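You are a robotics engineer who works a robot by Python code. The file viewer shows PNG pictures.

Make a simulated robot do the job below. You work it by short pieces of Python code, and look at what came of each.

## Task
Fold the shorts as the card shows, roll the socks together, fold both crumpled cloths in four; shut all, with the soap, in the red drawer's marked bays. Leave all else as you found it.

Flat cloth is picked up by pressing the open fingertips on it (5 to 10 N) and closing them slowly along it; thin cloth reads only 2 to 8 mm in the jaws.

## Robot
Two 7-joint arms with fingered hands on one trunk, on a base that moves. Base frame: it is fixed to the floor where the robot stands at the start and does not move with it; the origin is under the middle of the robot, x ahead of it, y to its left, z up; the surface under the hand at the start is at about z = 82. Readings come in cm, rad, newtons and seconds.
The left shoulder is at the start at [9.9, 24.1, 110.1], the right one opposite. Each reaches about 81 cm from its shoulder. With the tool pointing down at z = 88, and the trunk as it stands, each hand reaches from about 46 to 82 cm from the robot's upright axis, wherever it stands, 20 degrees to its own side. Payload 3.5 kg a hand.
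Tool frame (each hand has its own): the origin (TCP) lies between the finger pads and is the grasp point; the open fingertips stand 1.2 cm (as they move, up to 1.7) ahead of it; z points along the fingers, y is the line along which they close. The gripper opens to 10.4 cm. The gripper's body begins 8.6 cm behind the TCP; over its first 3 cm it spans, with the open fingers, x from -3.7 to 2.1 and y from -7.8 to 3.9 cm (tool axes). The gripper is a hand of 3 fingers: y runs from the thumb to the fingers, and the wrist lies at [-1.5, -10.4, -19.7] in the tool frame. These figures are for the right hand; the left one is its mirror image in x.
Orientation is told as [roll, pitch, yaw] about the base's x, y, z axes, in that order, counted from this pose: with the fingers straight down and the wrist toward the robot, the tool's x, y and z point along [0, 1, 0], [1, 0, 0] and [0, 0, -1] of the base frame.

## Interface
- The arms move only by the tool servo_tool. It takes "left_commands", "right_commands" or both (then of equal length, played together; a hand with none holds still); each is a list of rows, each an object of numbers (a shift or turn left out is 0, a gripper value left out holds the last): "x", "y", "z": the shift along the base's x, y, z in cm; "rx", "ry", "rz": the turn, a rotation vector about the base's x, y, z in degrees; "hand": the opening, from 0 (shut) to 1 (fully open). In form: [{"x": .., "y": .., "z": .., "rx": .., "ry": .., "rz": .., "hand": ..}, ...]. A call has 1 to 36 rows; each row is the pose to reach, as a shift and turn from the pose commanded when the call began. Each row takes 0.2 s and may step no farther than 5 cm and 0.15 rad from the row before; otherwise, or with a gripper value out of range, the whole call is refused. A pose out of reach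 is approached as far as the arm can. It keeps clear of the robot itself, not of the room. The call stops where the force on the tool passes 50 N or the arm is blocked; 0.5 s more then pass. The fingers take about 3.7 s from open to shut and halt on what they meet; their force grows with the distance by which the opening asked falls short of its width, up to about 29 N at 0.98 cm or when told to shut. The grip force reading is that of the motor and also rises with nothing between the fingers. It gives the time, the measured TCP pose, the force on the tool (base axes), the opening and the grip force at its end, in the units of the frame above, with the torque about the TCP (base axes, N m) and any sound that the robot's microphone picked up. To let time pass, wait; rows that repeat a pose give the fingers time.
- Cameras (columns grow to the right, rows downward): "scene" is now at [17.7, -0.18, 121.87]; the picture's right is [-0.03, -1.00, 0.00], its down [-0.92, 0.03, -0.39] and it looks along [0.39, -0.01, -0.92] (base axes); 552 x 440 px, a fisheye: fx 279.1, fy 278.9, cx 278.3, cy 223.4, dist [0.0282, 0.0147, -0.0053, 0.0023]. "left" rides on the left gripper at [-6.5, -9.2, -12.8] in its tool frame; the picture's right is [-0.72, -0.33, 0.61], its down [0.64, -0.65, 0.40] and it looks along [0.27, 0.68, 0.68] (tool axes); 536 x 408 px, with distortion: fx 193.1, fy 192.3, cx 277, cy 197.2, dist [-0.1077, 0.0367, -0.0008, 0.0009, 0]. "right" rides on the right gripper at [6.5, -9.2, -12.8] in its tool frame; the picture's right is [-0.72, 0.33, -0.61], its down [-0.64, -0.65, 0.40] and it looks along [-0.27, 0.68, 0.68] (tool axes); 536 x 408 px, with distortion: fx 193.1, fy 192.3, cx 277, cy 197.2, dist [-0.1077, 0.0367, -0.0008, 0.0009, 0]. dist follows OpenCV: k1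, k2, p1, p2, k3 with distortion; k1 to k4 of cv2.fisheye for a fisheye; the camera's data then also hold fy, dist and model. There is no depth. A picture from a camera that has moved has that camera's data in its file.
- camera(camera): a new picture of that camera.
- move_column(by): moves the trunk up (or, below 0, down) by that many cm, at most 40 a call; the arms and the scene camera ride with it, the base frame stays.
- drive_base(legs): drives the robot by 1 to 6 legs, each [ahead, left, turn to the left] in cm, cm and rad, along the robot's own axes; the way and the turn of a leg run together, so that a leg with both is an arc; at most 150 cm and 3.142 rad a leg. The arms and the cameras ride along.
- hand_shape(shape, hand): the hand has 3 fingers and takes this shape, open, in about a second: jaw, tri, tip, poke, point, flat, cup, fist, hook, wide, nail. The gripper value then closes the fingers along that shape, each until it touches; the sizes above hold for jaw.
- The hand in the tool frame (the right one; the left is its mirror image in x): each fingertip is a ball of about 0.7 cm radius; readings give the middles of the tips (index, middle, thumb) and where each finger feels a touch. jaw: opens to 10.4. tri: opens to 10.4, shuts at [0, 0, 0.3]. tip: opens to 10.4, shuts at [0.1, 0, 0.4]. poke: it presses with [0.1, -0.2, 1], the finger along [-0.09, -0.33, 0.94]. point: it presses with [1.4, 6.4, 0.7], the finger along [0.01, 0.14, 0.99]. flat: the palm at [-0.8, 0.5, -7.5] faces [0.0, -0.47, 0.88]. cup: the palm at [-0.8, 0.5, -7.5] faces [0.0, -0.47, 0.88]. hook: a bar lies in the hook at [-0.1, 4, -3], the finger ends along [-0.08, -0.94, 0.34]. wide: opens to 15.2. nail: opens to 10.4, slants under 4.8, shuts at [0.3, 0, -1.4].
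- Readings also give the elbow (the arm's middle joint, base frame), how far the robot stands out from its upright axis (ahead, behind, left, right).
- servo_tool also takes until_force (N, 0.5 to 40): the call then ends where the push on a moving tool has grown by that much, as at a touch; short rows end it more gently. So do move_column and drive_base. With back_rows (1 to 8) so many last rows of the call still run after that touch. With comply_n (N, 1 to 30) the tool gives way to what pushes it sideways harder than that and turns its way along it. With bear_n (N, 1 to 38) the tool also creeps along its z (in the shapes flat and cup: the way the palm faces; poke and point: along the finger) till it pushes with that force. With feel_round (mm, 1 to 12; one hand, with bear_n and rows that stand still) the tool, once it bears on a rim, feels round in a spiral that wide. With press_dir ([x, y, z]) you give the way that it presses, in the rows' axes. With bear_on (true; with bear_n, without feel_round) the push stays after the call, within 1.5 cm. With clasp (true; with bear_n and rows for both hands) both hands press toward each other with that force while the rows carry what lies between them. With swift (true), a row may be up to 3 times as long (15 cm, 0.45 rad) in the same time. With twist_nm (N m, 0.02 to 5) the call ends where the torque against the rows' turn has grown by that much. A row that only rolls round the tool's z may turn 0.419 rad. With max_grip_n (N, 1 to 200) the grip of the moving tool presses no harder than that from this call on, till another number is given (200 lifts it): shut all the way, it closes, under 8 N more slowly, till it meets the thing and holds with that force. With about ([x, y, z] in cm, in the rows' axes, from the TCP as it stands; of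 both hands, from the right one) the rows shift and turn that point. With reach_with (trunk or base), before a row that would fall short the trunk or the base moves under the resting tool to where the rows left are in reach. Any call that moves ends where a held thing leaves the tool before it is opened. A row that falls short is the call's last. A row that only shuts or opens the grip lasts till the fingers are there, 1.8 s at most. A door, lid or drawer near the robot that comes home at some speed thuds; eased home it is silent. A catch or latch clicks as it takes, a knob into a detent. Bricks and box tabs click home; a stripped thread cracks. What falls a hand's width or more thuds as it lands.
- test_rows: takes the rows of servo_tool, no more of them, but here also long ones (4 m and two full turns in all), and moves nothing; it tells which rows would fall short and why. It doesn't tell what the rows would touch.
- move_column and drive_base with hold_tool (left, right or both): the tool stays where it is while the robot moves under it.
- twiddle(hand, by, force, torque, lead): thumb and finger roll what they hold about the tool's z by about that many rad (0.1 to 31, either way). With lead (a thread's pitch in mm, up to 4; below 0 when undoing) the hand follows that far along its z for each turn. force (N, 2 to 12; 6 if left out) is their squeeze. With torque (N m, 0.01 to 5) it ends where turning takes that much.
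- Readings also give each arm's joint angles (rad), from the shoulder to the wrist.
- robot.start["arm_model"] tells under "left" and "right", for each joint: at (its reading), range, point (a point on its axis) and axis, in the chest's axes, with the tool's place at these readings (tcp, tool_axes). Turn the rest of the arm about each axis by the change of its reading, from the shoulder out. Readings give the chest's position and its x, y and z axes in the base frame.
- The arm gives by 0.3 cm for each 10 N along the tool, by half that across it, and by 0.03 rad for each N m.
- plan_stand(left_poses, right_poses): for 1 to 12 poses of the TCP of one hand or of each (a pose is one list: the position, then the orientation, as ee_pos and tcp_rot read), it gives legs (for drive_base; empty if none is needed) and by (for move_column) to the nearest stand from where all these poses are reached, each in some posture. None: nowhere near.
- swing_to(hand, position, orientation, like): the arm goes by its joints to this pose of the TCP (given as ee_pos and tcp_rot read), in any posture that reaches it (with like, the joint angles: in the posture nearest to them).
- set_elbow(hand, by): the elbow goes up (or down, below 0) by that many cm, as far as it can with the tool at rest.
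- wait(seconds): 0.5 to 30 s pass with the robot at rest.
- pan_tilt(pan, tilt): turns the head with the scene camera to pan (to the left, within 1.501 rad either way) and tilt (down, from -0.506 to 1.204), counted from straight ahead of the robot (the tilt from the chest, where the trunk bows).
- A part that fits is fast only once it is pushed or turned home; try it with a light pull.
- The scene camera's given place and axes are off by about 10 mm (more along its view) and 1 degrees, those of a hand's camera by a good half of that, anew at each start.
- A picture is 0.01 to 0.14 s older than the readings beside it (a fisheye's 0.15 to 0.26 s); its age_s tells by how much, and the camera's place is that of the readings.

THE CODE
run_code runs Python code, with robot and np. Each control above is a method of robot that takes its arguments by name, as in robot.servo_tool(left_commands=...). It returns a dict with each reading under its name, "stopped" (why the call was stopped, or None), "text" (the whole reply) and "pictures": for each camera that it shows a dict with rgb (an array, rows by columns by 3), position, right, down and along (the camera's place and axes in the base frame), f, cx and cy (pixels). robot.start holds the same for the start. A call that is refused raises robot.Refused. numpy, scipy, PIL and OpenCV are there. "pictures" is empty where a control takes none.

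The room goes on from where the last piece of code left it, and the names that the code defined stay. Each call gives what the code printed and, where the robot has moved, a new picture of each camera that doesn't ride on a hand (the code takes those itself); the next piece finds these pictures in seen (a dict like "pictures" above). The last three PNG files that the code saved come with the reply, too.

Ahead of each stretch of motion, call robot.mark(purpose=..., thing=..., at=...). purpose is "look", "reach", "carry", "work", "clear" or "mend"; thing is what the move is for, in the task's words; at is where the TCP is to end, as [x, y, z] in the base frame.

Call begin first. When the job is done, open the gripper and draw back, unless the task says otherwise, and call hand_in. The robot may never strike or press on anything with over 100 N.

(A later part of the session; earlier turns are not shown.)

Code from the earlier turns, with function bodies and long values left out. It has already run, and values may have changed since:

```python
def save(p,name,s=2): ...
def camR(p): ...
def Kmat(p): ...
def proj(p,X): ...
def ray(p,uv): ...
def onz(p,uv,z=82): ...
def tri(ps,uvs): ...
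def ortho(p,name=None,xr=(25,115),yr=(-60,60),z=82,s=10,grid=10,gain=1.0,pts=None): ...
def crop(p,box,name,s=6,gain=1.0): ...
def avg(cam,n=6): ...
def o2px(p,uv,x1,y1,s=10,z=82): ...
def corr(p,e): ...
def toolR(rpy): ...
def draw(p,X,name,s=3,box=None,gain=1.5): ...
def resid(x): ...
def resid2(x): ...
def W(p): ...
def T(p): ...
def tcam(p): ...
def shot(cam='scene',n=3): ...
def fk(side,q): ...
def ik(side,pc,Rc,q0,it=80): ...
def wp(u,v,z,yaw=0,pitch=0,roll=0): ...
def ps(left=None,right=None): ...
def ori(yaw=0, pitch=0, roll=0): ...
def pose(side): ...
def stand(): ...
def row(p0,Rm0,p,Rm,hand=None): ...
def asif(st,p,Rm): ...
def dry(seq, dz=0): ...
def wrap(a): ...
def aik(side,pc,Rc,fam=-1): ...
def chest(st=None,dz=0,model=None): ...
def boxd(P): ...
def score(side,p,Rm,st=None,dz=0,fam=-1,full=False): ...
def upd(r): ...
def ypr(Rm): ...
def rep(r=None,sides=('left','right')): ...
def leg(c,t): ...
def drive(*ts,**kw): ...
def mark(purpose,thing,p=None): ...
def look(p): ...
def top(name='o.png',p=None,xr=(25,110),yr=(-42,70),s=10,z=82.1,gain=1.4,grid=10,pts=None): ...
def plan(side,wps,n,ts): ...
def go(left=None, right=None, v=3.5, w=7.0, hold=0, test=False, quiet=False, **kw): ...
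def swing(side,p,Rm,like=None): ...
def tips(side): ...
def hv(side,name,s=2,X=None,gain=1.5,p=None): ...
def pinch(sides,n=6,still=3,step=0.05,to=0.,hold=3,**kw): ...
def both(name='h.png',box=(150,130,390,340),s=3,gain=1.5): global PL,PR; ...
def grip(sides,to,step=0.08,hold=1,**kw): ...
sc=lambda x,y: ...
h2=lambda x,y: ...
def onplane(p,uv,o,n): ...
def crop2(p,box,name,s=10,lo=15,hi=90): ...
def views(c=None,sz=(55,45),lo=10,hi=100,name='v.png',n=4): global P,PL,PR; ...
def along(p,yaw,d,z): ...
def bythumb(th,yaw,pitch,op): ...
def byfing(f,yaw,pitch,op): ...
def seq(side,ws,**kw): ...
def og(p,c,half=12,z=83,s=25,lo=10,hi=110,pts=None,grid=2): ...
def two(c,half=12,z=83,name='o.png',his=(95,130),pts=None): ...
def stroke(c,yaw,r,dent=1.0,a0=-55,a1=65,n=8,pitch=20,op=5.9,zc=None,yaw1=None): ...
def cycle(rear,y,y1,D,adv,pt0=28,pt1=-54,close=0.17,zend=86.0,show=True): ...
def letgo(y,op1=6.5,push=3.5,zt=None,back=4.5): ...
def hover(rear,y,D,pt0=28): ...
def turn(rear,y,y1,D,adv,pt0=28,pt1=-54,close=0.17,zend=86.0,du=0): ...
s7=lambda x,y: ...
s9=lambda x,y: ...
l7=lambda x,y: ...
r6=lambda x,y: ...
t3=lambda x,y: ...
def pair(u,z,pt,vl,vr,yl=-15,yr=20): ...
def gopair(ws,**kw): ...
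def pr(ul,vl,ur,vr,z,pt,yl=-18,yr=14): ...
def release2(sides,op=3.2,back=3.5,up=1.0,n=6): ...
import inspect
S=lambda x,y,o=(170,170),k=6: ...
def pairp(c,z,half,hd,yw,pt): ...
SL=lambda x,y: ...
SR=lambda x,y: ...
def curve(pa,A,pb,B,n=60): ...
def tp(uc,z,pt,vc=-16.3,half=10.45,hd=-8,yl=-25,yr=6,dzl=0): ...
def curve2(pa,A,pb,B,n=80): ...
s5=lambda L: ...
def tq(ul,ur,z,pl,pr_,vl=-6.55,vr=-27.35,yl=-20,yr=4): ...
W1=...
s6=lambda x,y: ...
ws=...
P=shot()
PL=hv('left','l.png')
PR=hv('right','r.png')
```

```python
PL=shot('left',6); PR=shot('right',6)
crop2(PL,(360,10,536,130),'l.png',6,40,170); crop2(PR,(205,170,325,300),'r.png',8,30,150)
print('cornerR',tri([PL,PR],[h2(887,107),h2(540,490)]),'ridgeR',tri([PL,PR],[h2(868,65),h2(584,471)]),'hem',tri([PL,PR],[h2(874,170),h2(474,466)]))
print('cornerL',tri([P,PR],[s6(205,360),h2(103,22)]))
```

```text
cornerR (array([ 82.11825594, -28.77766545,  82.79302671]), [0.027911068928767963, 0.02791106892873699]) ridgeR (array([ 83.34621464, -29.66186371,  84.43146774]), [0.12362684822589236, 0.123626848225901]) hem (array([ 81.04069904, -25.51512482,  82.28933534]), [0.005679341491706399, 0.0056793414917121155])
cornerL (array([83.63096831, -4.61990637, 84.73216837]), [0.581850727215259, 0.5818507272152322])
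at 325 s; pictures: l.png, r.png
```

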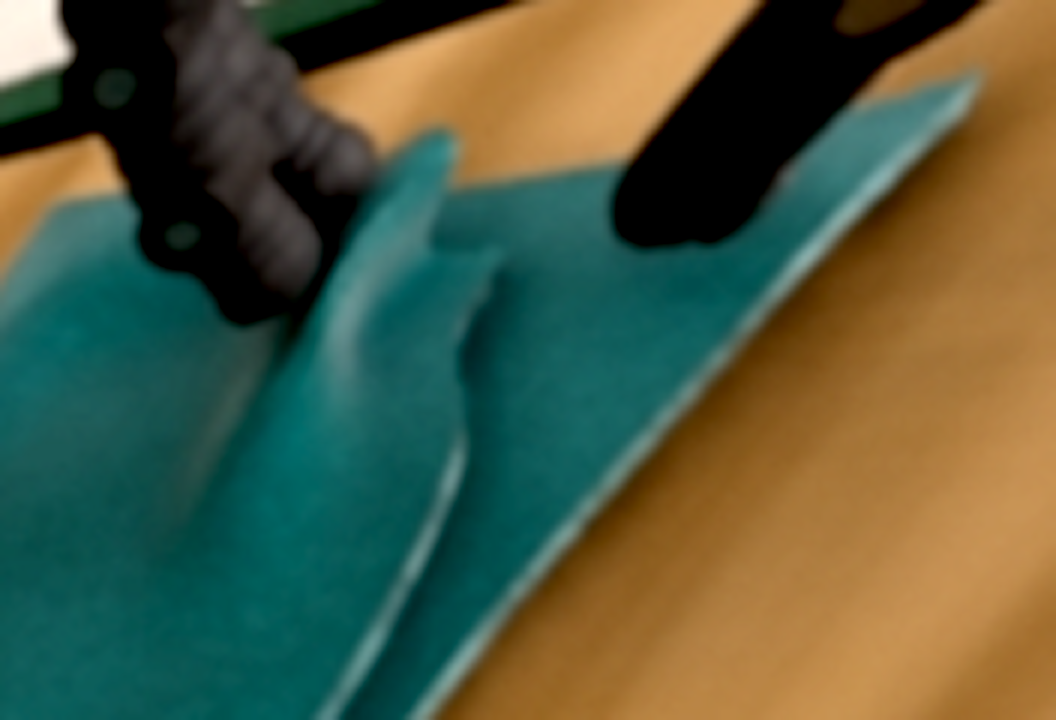

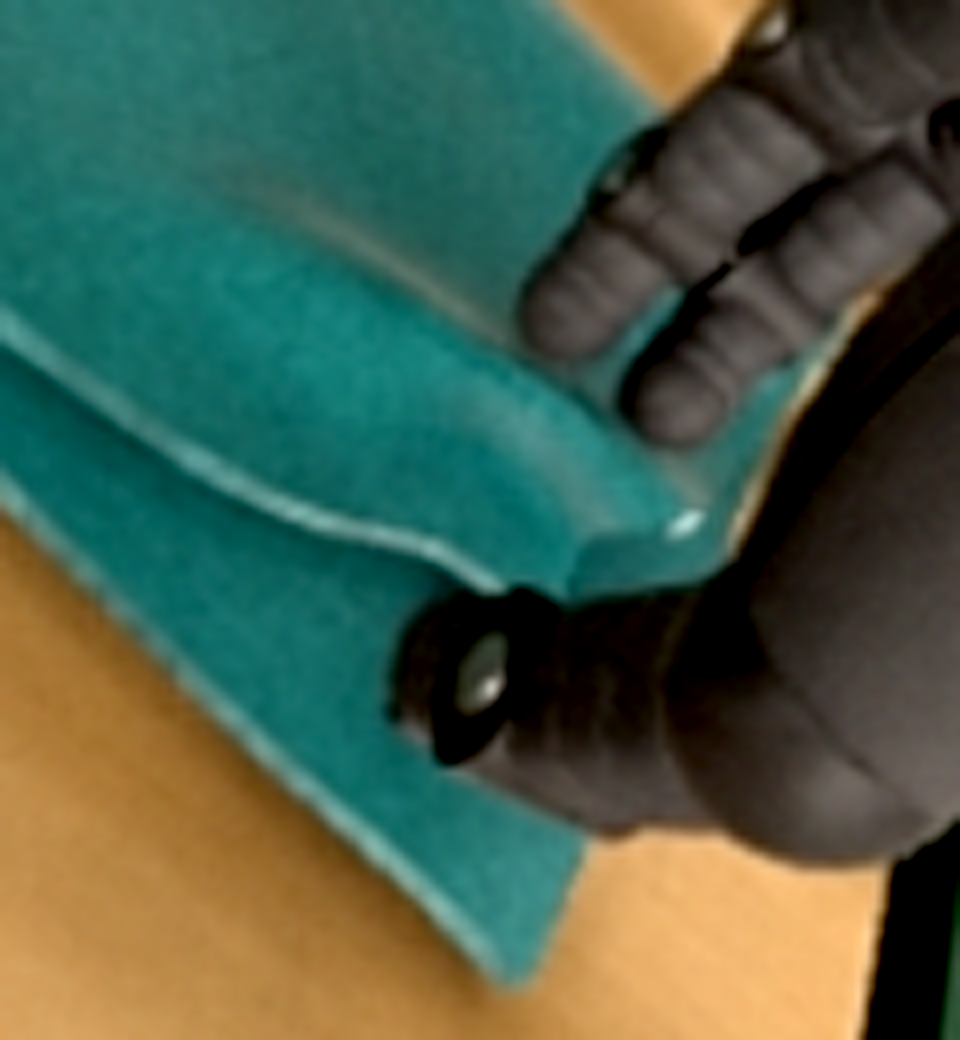

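```python
Rf=[(83.0,-27.1,85.1),(82.6,-27.1,84.25),(82.1,-27.3,83.6),(81.4,-27.7,83.4),(80.6,-28.2,83.4),(79.8,-28.7,83.4),(79.2,-29.1,83.45),(79.0,-29.2,84.4),(79,-29.2,86.5)]
Lf=[(84.9,-6.1,84.3),(84.7,-5.9,83.8),(84.3,-5.7,83.5),(83.7,-5.6,83.4),(83.0,-5.4,83.4),(82.3,-5.3,83.4),(81.7,-5.2,83.45),(81.5,-5.2,84.4),(81.5,-5.2,86.5)]
Rw=[byfing(f,4,[3,0,-2,-2,-2,-2,-2,-2,-2][i],3.2) for i,f in enumerate(Rf)]; Lw=[byfing(f,-20,-3,3.2) for f in Lf]
mark('work','teal cloth',Rw[-1][0])
r=upd(robot.servo_tool(left_commands=[row(*pose('left'),*w) for w in Lw],right_commands=[row(*pose('right'),*w) for w in Rw])); rep(r)
P=shot(); PL=hv('left','l.png'); PR=hv('right','r.png'); crop2(P,(190,160,370,280),'s.png',6,5,150)
```

```text
t 327.1 stopped: None
  left [79.42 -4.21 86.97] (-20, -3, 0) F [ 0.2 -0.3 -0.9] open 3.19 grip 0.1 elb [ 53.  20. 115.] q [ 2.08  0.77 -2.09  1.58  1.34 -0.8   0.82]
  right [ 76.64 -29.15  86.93] (4, -2, 0) F [ 0.3 -0.   0.6] open 3.3 grip 0.0 elb [ 45. -49. 107.] q [ 1.69  0.16 -1.49  1.17  1.02 -1.14  0.81]
  # left joints allow a turn about the tool's z of: [1.396, -1.92] | right joints allow a turn about the tool's z of: [1.047, -1.047]
at 327 s; pictures: scene, l.png, r.png, s.png
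```

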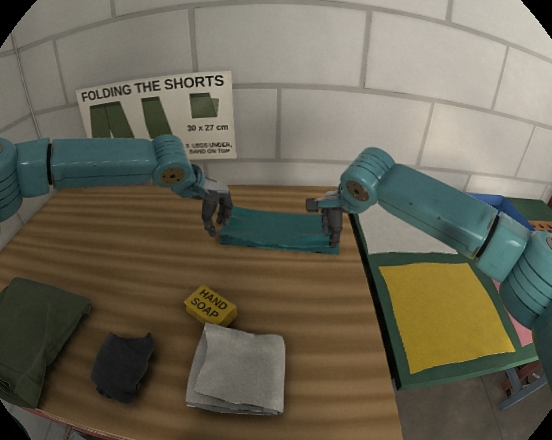

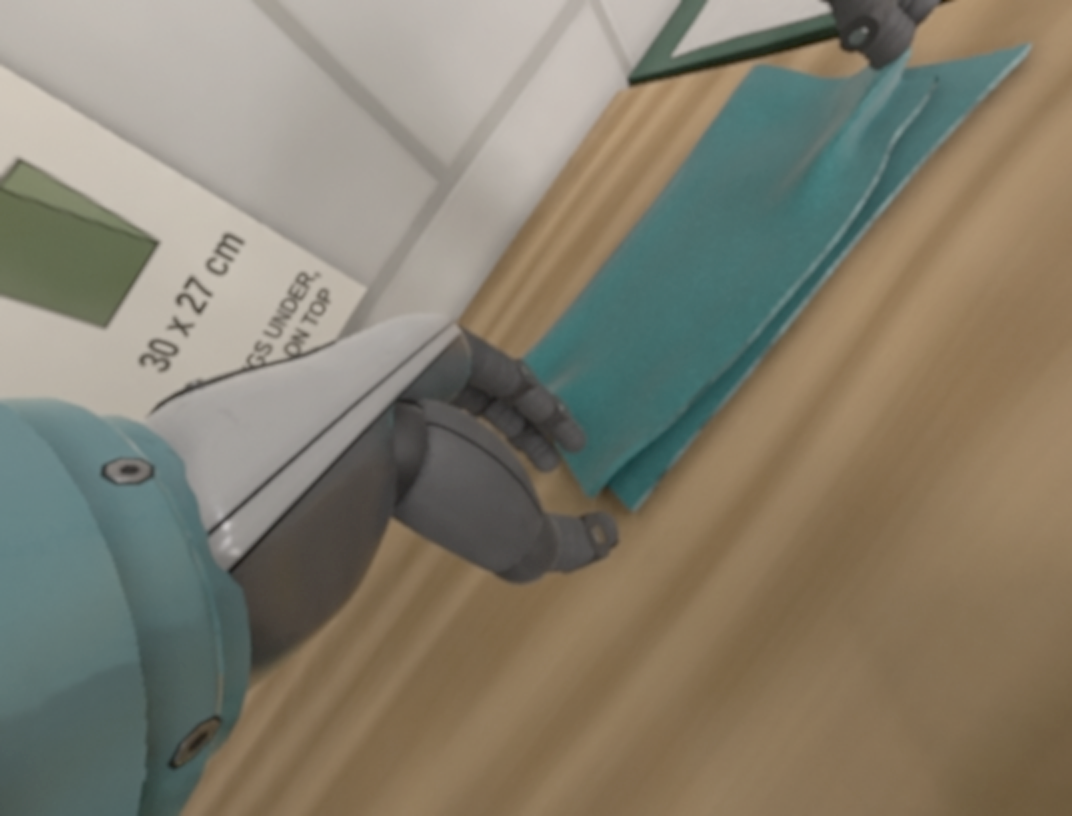

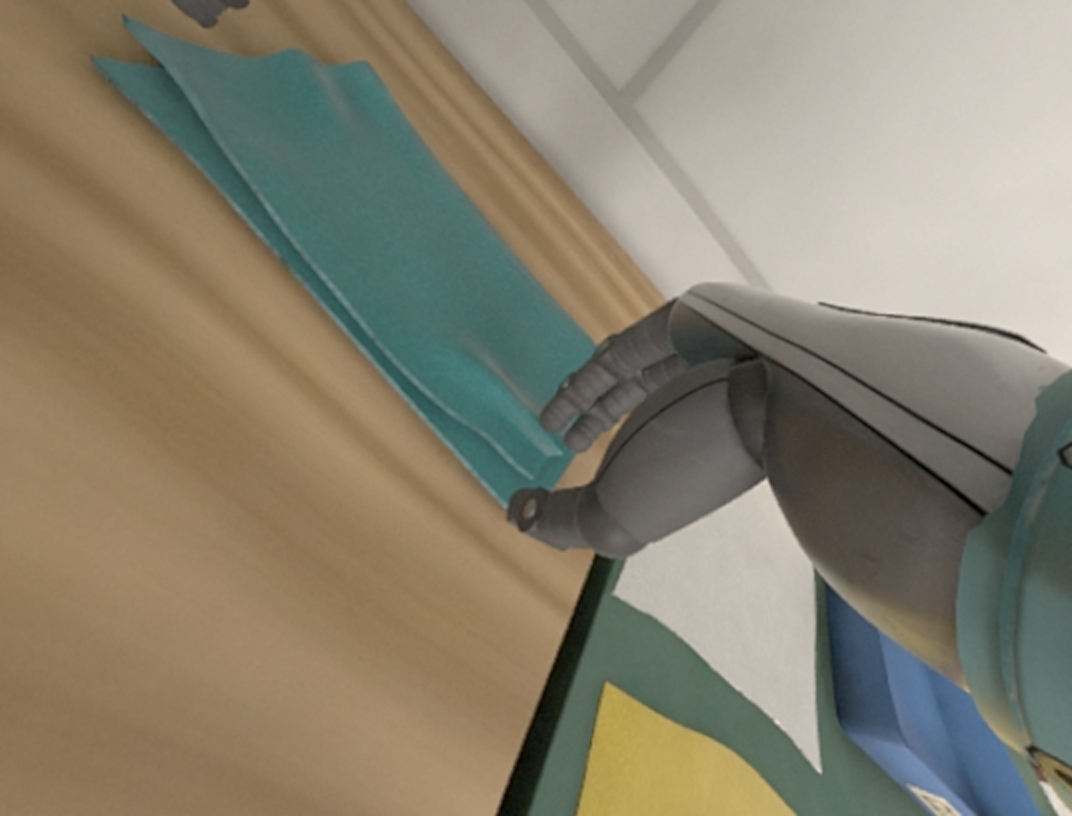

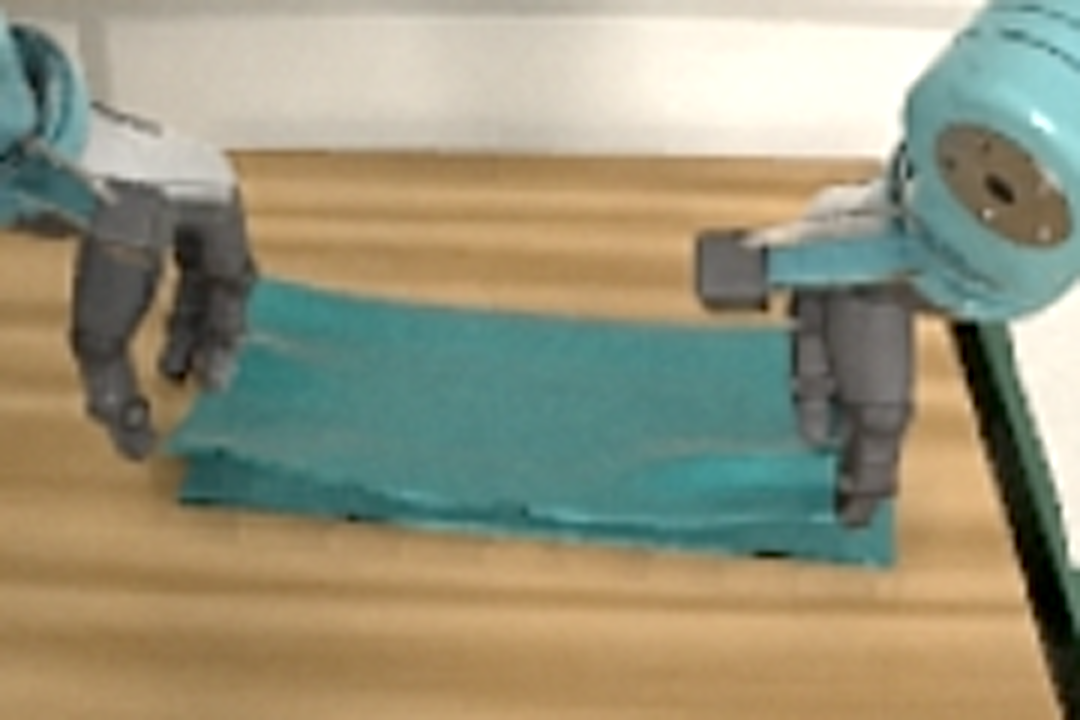

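```python
print('topR',tri([PL,PR],[h2(937,76),h2(537,480)]),'botR',onz(PL,h2(1030,45),82.3).round(1),onz(P,s6(893,567),82.3).round(1))
print('topL',tri([PL,PR],[h2(591,497),h2(124,17)]),'botL',tri([PL,PR],[h2(635,510),h2(92,57)]))
print('foldR',onz(PL,h2(755,67),83.3).round(1),'foldL',tri([P,PR],[s6(262,278),h2(366,62)]))
print('ridge',tri([PL,PR],[h2(908,52),h2(561,457)]))
for st in [None,(12,-15.4,-25),(12,-12,-30),(12,-15.4,10),(11,-20,20)]:
    print(st,'L',[round(score('left',p,ori(y,pt,ro),st=st),2) for p,y,pt,ro in [((85,-6,83.4),-97,8,0),((85,-6,83.4),-97,8,10),((83.5,-17,92),-97,-10,10),((82.5,-28,85.5),-97,-25,10),((82.5,-28,85.5),-97,-25,20)]],
          'R',[round(score('right',p,ori(y,pt,ro),st=st),2) for p,y,pt,ro in [((82,-30,83.4),83,8,0),((82,-30,83.4),83,8,-10),((83.5,-17,92),83,-10,-10),((84.5,-8,85.5),83,-25,-10),((84.5,-8,85.5),83,-25,-20)]])
```

```text
topR (array([ 78.49360405, -30.98496913,  82.361233  ]), [0.012355195505657586, 0.012355195505669747]) botR [[ 76.1 -31.5  82.3]] [[ 75.7 -31.6  82.3]]
topL (array([80.89277074, -3.29172703, 83.21966615]), [0.07176717041873273, 0.07176717041870939]) botL (array([78.89183481, -4.15452247, 82.29386414]), [0.08603298179214264, 0.08603298179215946])
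foldR [[ 89.3 -33.5  83.3]] foldL (array([91.54536793, -5.69441951, 84.06582903]), [0.015668390255111034, 0.01566839025510672])
ridge (array([ 79.68840412, -30.9275445 ,  83.86221122]), [0.05210131280582269, 0.05210131280583877])
None L [-9, -9, -9, -9, -9] R [-9, -9, -9, -9, -9]
(12, -15.4, -25) L [np.float64(-0.04), np.float64(0.29), np.float64(0.44), np.float64(-0.03), np.float64(0.29)] R [-9, -9, -9, -9, -9]
(12, -12, -30) L [np.float64(0.11), np.float64(0.45), np.float64(0.54), np.float64(0.01), np.float64(0.33)] R [-9, -9, -9, -9, -9]
(12, -15.4, 10) L [-9, -9, -9, -9, -9] R [np.float64(0.04), np.float64(0.38), np.float64(0.08), -9, -9]
(11, -20, 20) L [-9, -9, -9, -9, -9] R [np.float64(0.31), np.float64(0.65), np.float64(0.28), -9, -9]
at 327 s; pictures: none, as the robot has not moved
```

```python
RP=[((82.6,-30.3,83.4),83,6,0),((83.8,-19,91),83,-8,-5),((85,-8,85.5),83,-20,-10),((85,-8,85.5),83,-20,-18),((85.3,-5,88),83,-10,-10),((84,-17,83.6),83,8,0)]
for st in [(12,-5,20),(12,0,25),(12,-5,30),(12,0,35),(12,-5,38),(12,-10,35),(12,-10,45)]:
    print(st,[round(float(score('right',p,ori(y,pt,ro),st=st)),2) for p,y,pt,ro in RP])
def rel(st,a,l,z):
    h=np.radians(st[2]); return np.array([st[0]+a*np.cos(h)-l*np.sin(h),st[1]+a*np.sin(h)+l*np.cos(h),z])
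st=(12,-5,35)
for a,l,z,y,pt in [(48,20,98,-20,10),(45,22,96,-10,10),(50,25,97,-10,10)]:
    o=score('left',rel(st,a,l,z),ori(st[2]+y,pt),st=st,full=True); print(rel(st,a,l,z).round(0),round(o[0],2),o[1].round(2),o[2].round(0))
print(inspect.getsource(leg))
```

```text
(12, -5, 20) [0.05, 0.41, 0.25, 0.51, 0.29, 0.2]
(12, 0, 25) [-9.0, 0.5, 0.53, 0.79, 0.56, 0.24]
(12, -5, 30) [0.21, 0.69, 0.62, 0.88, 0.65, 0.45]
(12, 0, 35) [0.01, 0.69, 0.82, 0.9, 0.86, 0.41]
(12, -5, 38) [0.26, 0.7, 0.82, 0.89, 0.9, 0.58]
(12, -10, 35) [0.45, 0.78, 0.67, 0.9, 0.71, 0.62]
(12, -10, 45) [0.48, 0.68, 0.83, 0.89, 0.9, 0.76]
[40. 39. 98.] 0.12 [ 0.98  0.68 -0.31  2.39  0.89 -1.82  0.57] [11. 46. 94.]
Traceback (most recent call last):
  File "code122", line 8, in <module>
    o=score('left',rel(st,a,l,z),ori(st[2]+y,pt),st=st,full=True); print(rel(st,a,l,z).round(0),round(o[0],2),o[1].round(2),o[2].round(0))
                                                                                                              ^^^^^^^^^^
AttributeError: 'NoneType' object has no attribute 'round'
at 327 s; pictures: none, as the robot has not moved
```

```python
c=stand(); st=np.array([12,-10,35.])
for p,y in [((76,-30,92),35),((75,-30,92),45),((77,-30,91),25)]:
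    print(p,y,[round(float(score('right',p,ori(y,3),st=c+(st-c)*f)),2) for f in (0,.25,.5,.75,1)])
for a,l,z,y,pt in [(52,18,98,-20,5),(55,20,97,-20,5),(55,14,98,-30,5)]:
    o=score('left',rel(st,a,l,z),ori(st[2]+y,pt),st=st,full=True); print(rel(st,a,l,z).round(0),rel(c,a,l,z).round(0),round(o[0],2),o[1].round(2),o[2].round(0))
```

```text
(76, -30, 92) 35 [0.62, 0.99, 0.75, 0.6, 0.53]
(75, -30, 92) 45 [0.58, 1.02, 0.78, 0.63, 0.57]
(77, -30, 91) 25 [0.64, 0.98, 0.74, 0.57, 0.49]
[44. 35. 98.] [67. -9. 98.] 0.35 [ 1.33  0.8  -0.75  2.17  1.02 -1.61  0.7 ] [ 11.  44. 102.]
[46. 38. 97.] [70. -8. 97.] 0.46 [ 1.33  0.83 -0.76  2.05  1.02 -1.51  0.6 ] [ 11.  44. 102.]
[49. 33. 98.] [ 69. -14.  98.] 0.52 [ 1.47  0.73 -0.91  1.99  1.1  -1.44  0.56] [ 14.  44. 104.]
at 327 s; pictures: none, as the robot has not moved
```

```python
mark('clear','teal cloth',(77,-30,92))
go(left=[((71,-6,97),ori(-30,5),0.35)],right=[((77,-30,92),ori(35,3),0.42)],v=3,w=8,quiet=True)
mark('reach','teal cloth',(82.6,-30.5,85.2))
r=drive((12,-10,35),hold_tool='right'); rep(r)
if not r['stopped']:
    look((83,-20,82))
    Rw=[((81,-30.5,89),ori(68,5),0.42),((82.6,-30.6,85.6),ori(83,5),0.42)]
    if go(right=Rw,test=True): go(right=Rw,v=2.5,w=8)
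P=shot(); PR=hv('right','r.png'); print(tips('right').round(1)); two((83,-28),half=10,z=82.4,his=(130,170))
```

```text
stand [ 11.5 -10.   36.2]
t 335.9 stopped: None
  left [43.92 40.95 97.03] (19, 5, 0) F [ 0.8  0.2 -0.8] open 3.54 grip 0.1 elb [  5.  45. 118.] q [ 2.34  0.99 -2.03  2.03  1.29 -0.9   0.87]
  right [ 77.24 -28.64  92.04] (36, 3, 0) F [ 0.5  0.9 -0.1] open 4.33 grip 0.0 elb [ 45. -51. 112.] q [ 1.56  1.93 -1.37  1.94  1.62 -0.83  0.03]
7 rows: every row is in reach
t 339.4 stopped: None
  right [ 82.59 -30.53  85.58] (83, 5, 0) F [-0.  -1.2  0.2] open 4.33 grip 0.0 elb [ 55. -45. 109.] q [ 1.62  1.51 -1.59  1.06  2.4  -1.25 -1.48]
  # right joints allow a turn about the tool's z of: [4.189, -0.698]
[[ 82.4 -27.5  85.4]
 [ 84.1 -27.8  85.4]
 [ 82.3 -33.5  85. ]]
at 339 s; pictures: scene, r.png, o.png
```

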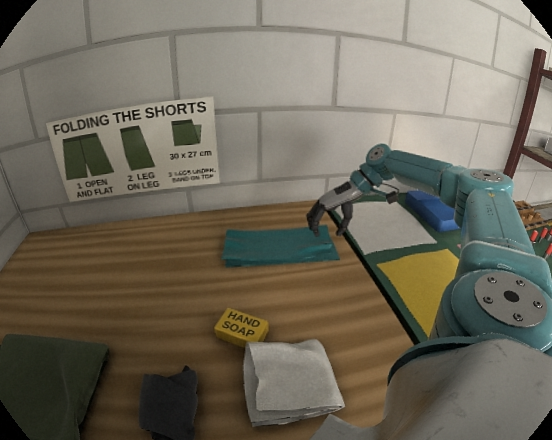

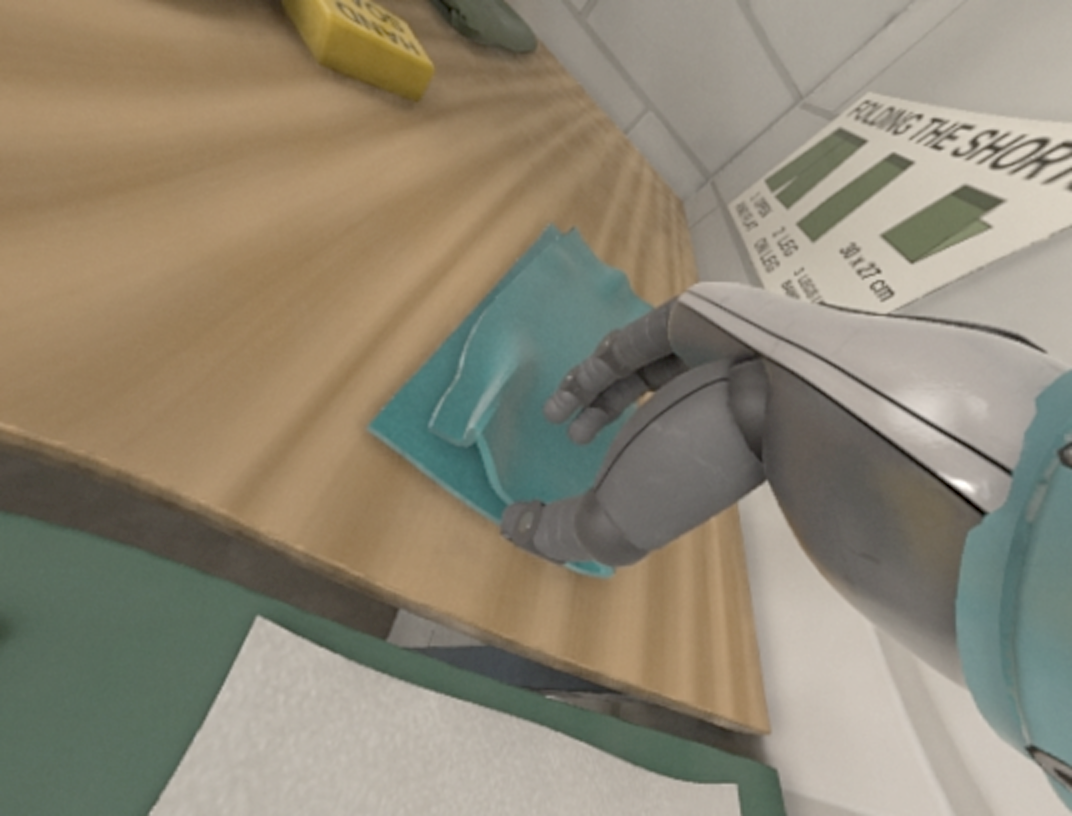

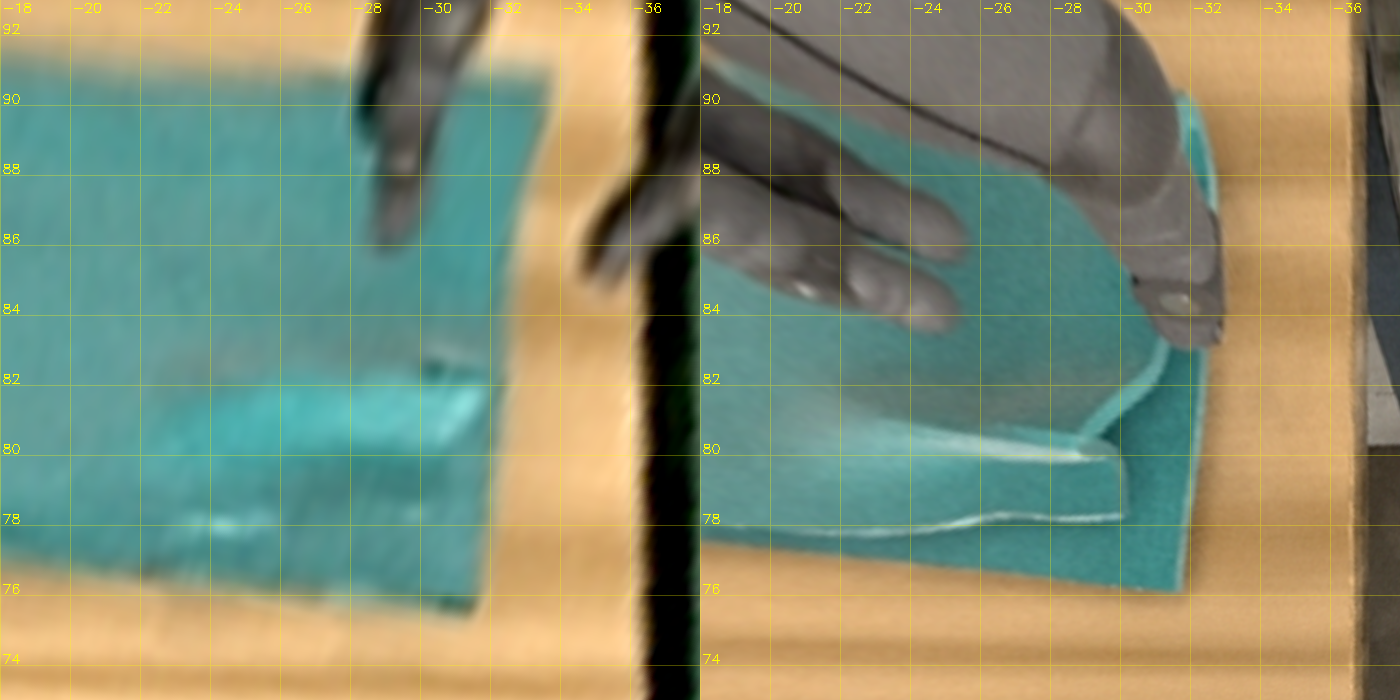

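```python
mark('reach','teal cloth',(83,-29.1,83.4))
go(right=[((83.0,-29.15,84.6),ori(83,4),0.42),((83.0,-29.15,83.65),ori(83,4),0.42)],v=1.2,quiet=True)
print(tips('right').round(1))
pinch(('right',),n=6,max_grip_n=10,step=0.045); print(tips('right').round(1))
P=shot(); PR=shot('right'); crop2(PR,(170,150,340,310),'r.png',6,20,170); crop2(P,(280,195,370,280),'s.png',10,10,150)
```

```text
[[ 82.8 -26.2  83.5]
 [ 84.5 -26.5  83.6]
 [ 82.6 -32.2  83.2]]
t 344.5 stopped: None
  right [ 83.   -29.14  83.47] (83, 4, -1) F [0.5 1.  5.1] open 2.09 grip 10.0 elb [ 56. -44. 109.] q [ 1.57  1.48 -1.6   1.08  2.42 -1.16 -1.48]
  # left_mean force: [1.13, -0.22, -0.57] | right_mean force: [0.49, 0.71, 5.31] | right joints allow a turn about the tool's z of: [0.873, -0.698]
[[ 82.6 -27.7  83.3]
 [ 84.4 -27.6  83.2]
 [ 82.7 -30.3  83.2]]
at 345 s; pictures: scene, r.png, s.png
```

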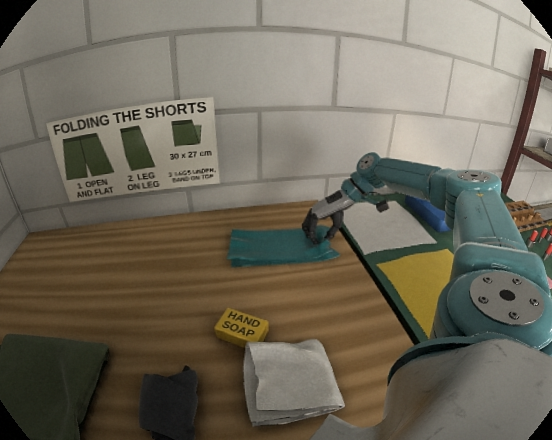

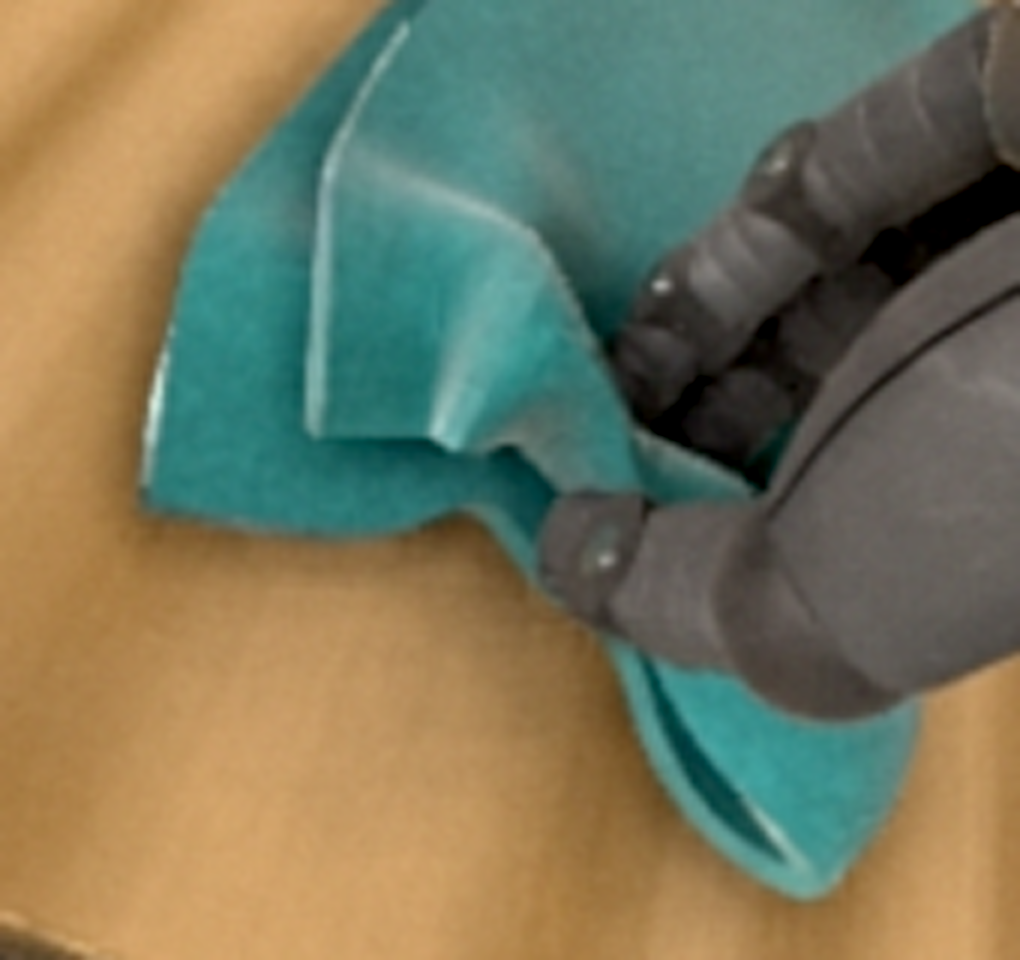

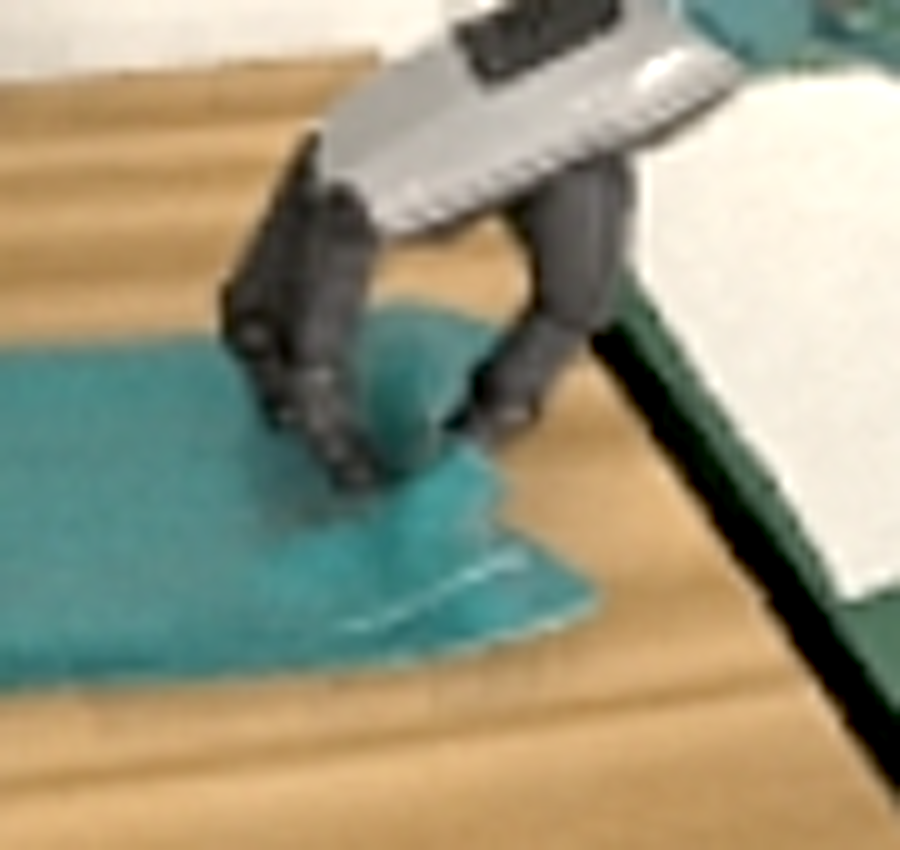

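```python
print(onz(P,[(229,231),(231,265)],82.5).round(1))
mark('work','teal cloth',(84.2,-17,89.6))
Rw=[((83.15,-27.7,87),ori(83,0,-2),0),((83.6,-23.2,90.2),ori(83,-10,-4),0),((84.2,-17,89.8),ori(83,-24,-6),0)]
if go(right=Rw,test=True): go(right=Rw,v=1.6,w=5)
P=shot(); PR=shot('right'); crop2(PR,(130,100,370,340),'r.png',4,20,170); crop2(P,(210,180,340,285),'s.png',8,10,150)
```

```text
[[92.9 -6.  82.5]
 [78.7 -5.4 82.5]]
5 rows: every row is in reach
t 346.9 stopped: None
  right [ 84.19 -17.    89.61] (83, -24, -6) F [-0.4  1.   0. ] open 1.96 grip 10.0 elb [ 61. -36. 110.] q [ 1.81  1.15 -1.52  1.28  1.64 -1.4  -0.74]
  # right joints allow a turn about the tool's z of: [3.316, -0.698]
at 347 s; pictures: scene, r.png, s.png
```

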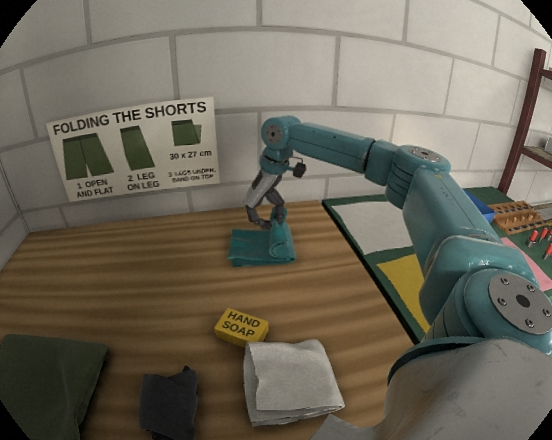

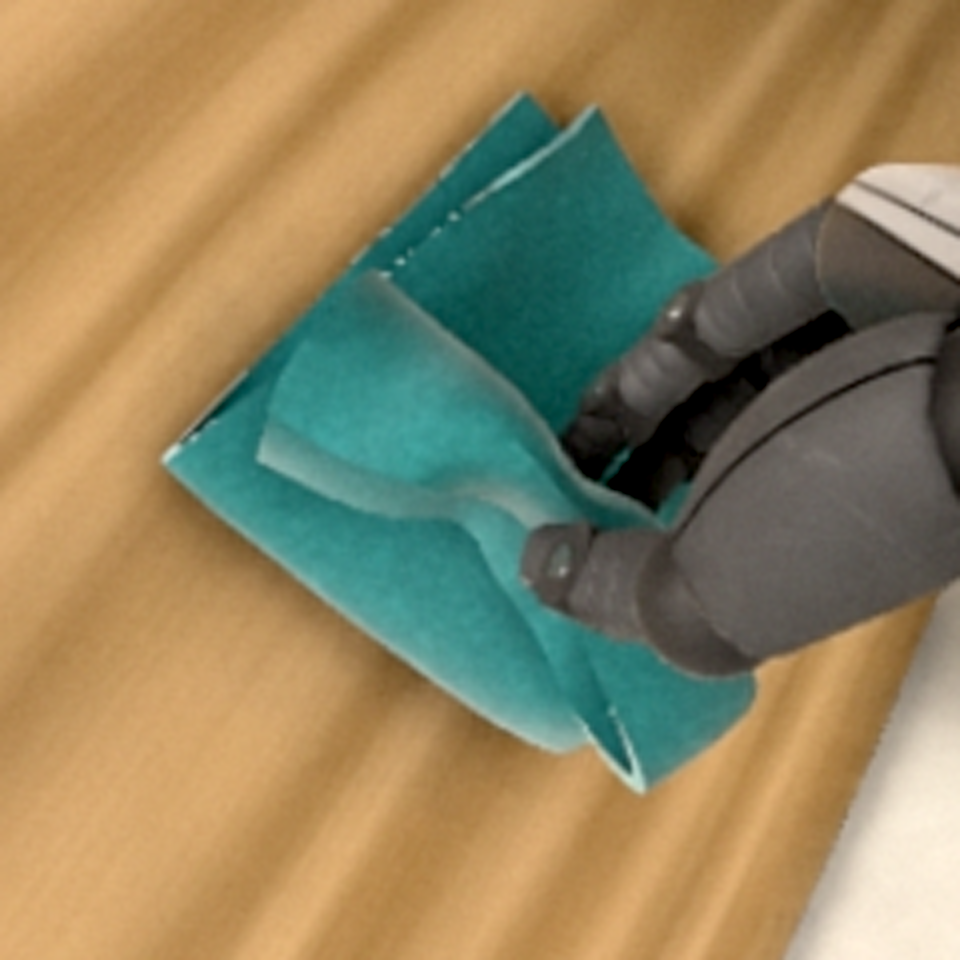

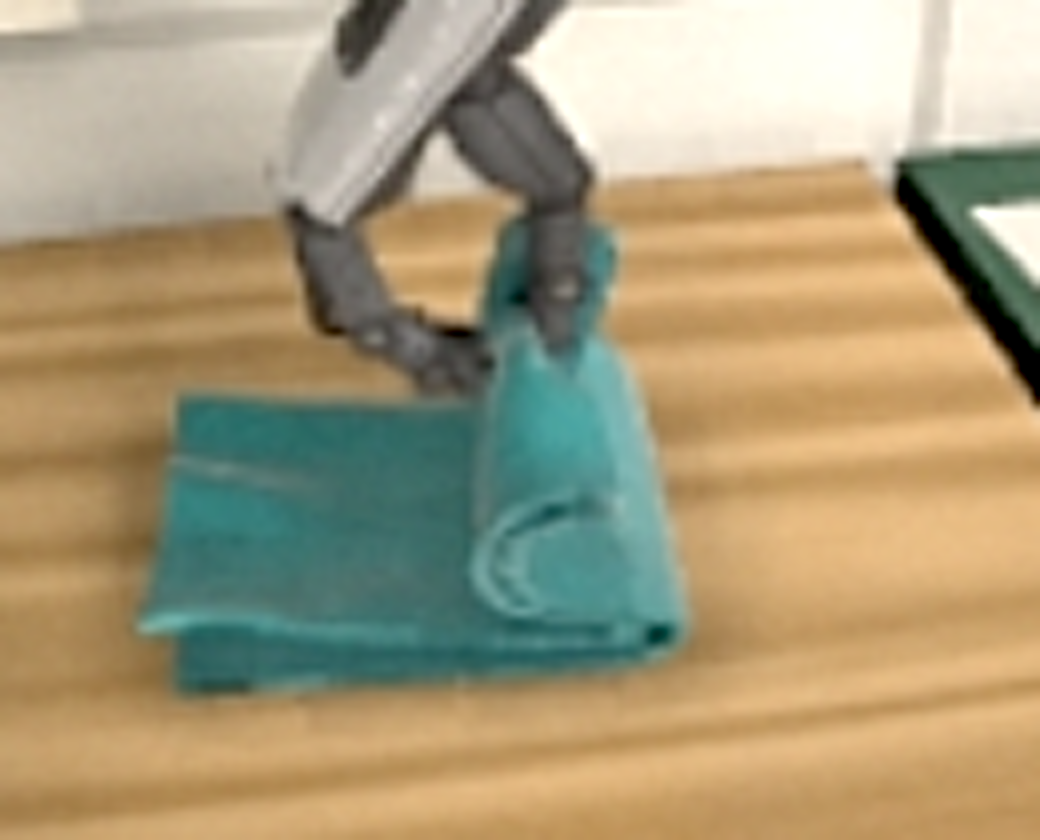

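```python
mark('work','teal cloth',(84.7,-12.6,86.2))
Rw=[((84.5,-14.2,88),ori(83,-32,-7),0),((84.7,-12.6,86.2),ori(83,-38,-8),0)]
if go(right=Rw,test=True): go(right=Rw,v=1.3,w=5)
print(tips('right').round(1))
P=shot(); PR=shot('right'); crop2(PR,(130,100,370,340),'r.png',4,20,170); crop2(P,(210,180,340,285),'s.png',8,10,150)
two((84,-13),half=11,z=82.8,his=(130,170))
```

```text
2 rows: every row is in reach
t 348.7 stopped: None
  right [ 84.69 -12.68  86.16] (83, -38, -8) F [1.6 0.8 0.7] open 1.78 grip 10.2 elb [ 64. -28. 110.] q [ 1.81  0.89 -1.66  1.12  1.51 -1.45 -0.65]
  # right joints allow a turn about the tool's z of: [2.967, -0.524]
[[ 84.2 -11.8  85. ]
 [ 86.  -11.6  85. ]
 [ 84.5 -13.6  86.7]]
at 349 s; pictures: scene, r.png, s.png, o.png
```

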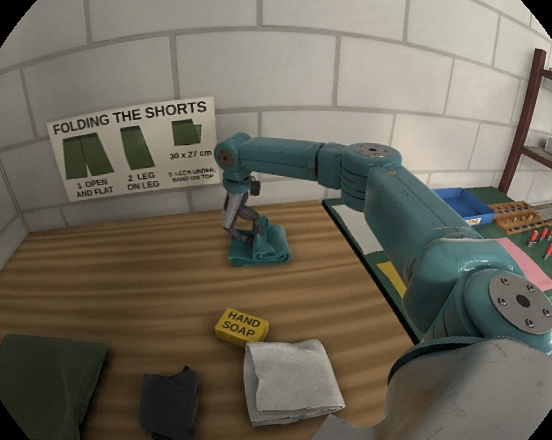

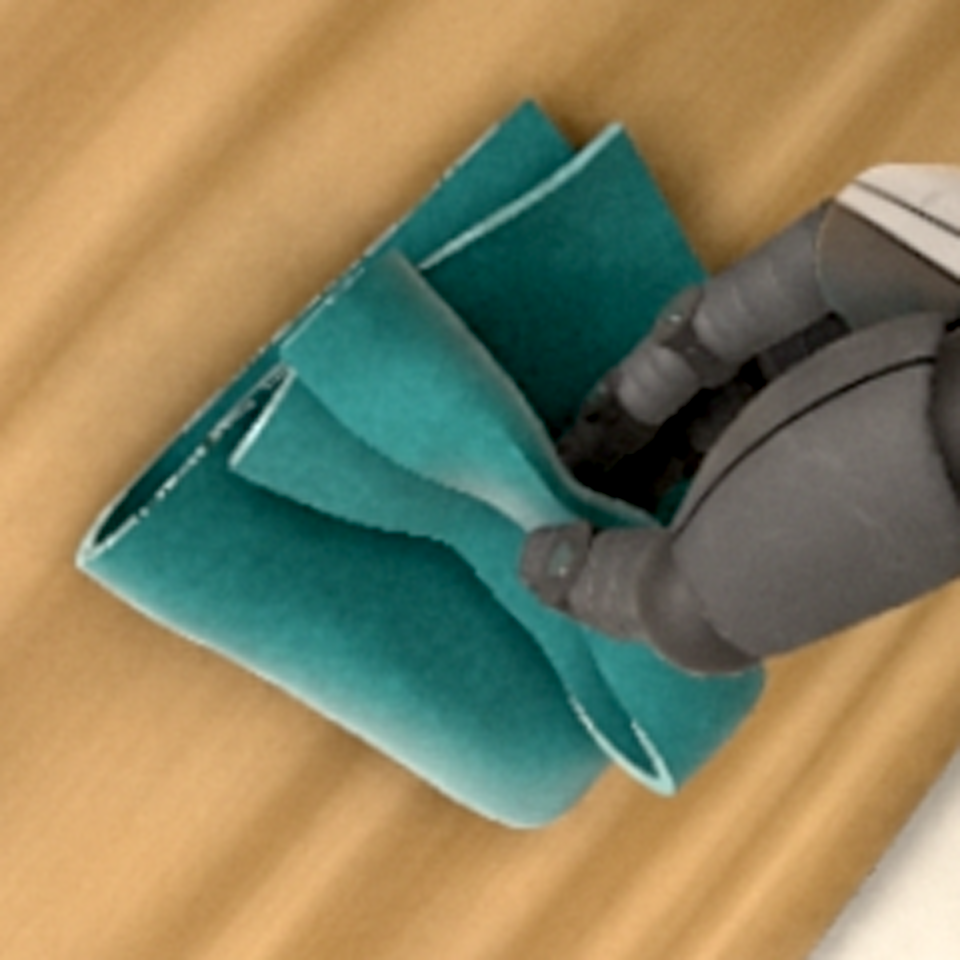

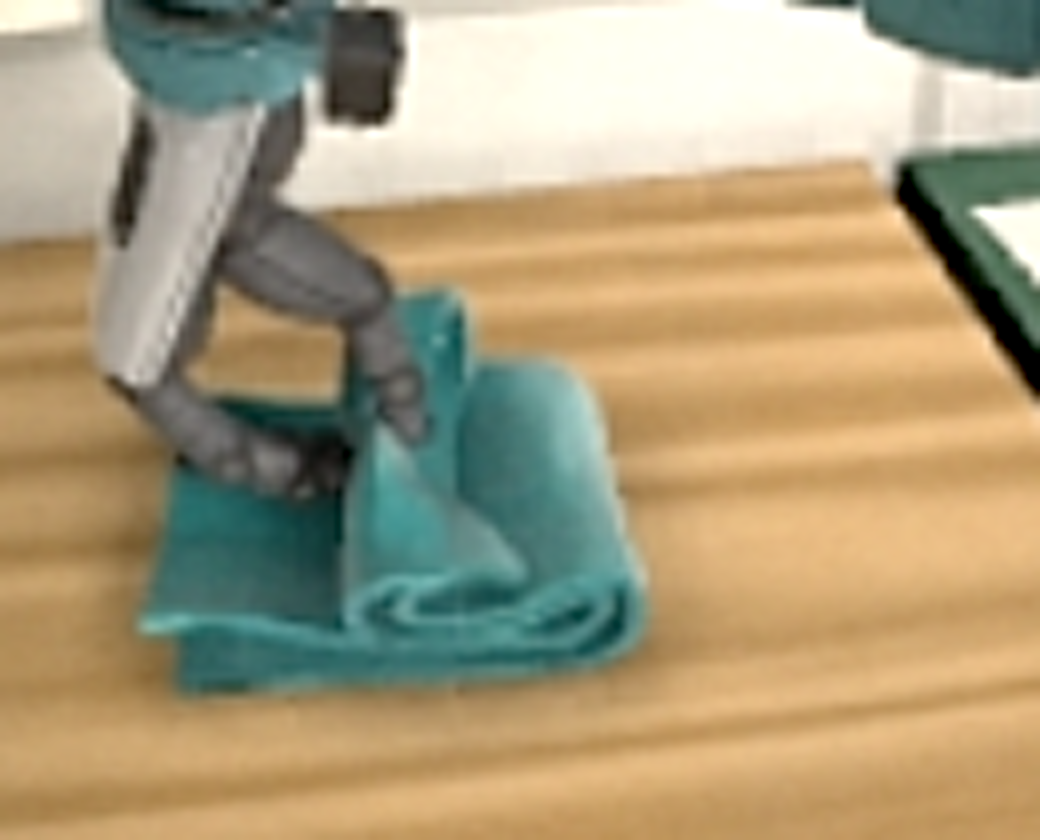

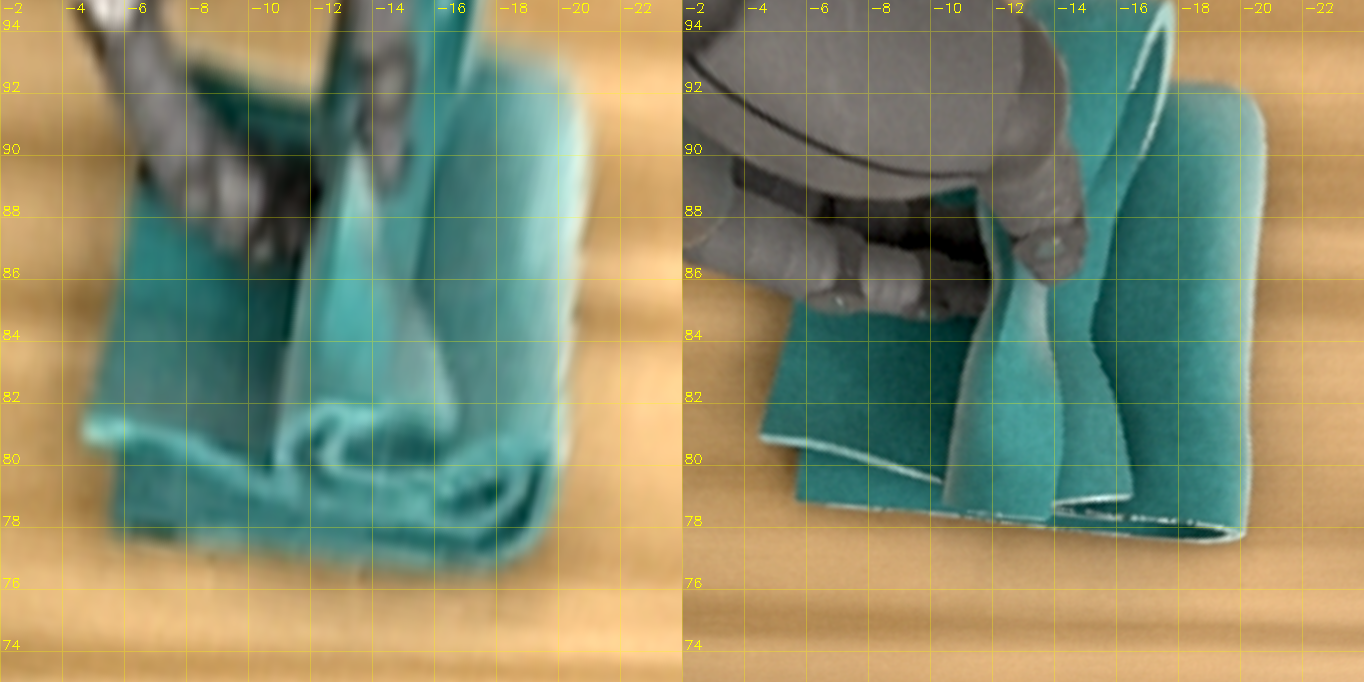

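```python
mark('work','teal cloth',(84.9,-10.7,86))
go(right=[((84.9,-10.7,86.0),ori(83,-38,-8),0)],v=1.0,quiet=True)
fm=tips('right')[:2].mean(0); print(fm)
def bf(f,yaw,pt,ro,op):
    Rm=ori(yaw,pt,ro); return (np.asarray(f,float)-Rm@np.array([-.25,(op/2+.72),.35]),Rm,op/10.4)
def bt(t,yaw,pt,ro,op):
    Rm=ori(yaw,pt,ro); return (np.asarray(t,float)-Rm@np.array([0,-(op/2+.75),.3]),Rm,op/10.4)
ws=[bf(along(fm,83,d,z),83,pt,-8,op) for d,z,pt,op in [(.4,84.8,-38,2.3),(.9,84.7,-38,2.9),(1.6,84.6,-37,3.4),(2.4,84.5,-35,4.0),(3.3,84.5,-33,4.5),(4.3,84.5,-31,5.0),(5.3,84.5,-29,5.5),(6.2,84.5,-27,6.0)]]
mark('clear','teal cloth',ws[-1][0])
seq('right',ws); print(tips('right').round(1))
P=shot(); PR=shot('right'); crop2(PR,(130,100,370,340),'r.png',4,20,170); crop2(P,(210,180,340,285),'s.png',8,10,150)
two((84,-12),half=11,z=83.3,his=(130,170))
```

```text
[85.33307171 -9.72212809 84.7935191 ]
t 351.6 stopped: None
  right [85.46 -6.66 86.5 ] (83, -27, -8) F [0.1 0.1 0.6] open 5.76 grip 0.0 elb [ 64. -26. 109.] q [ 1.77  0.83 -1.57  1.07  1.56 -1.34 -0.65]
  # right joints allow a turn about the tool's z of: [2.793, -0.349]
[[ 85.3  -3.6  84.4]
 [ 87.   -3.6  84.6]
 [ 85.  -10.   87.9]]
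at 352 s; pictures: scene, r.png, s.png, o.png
```

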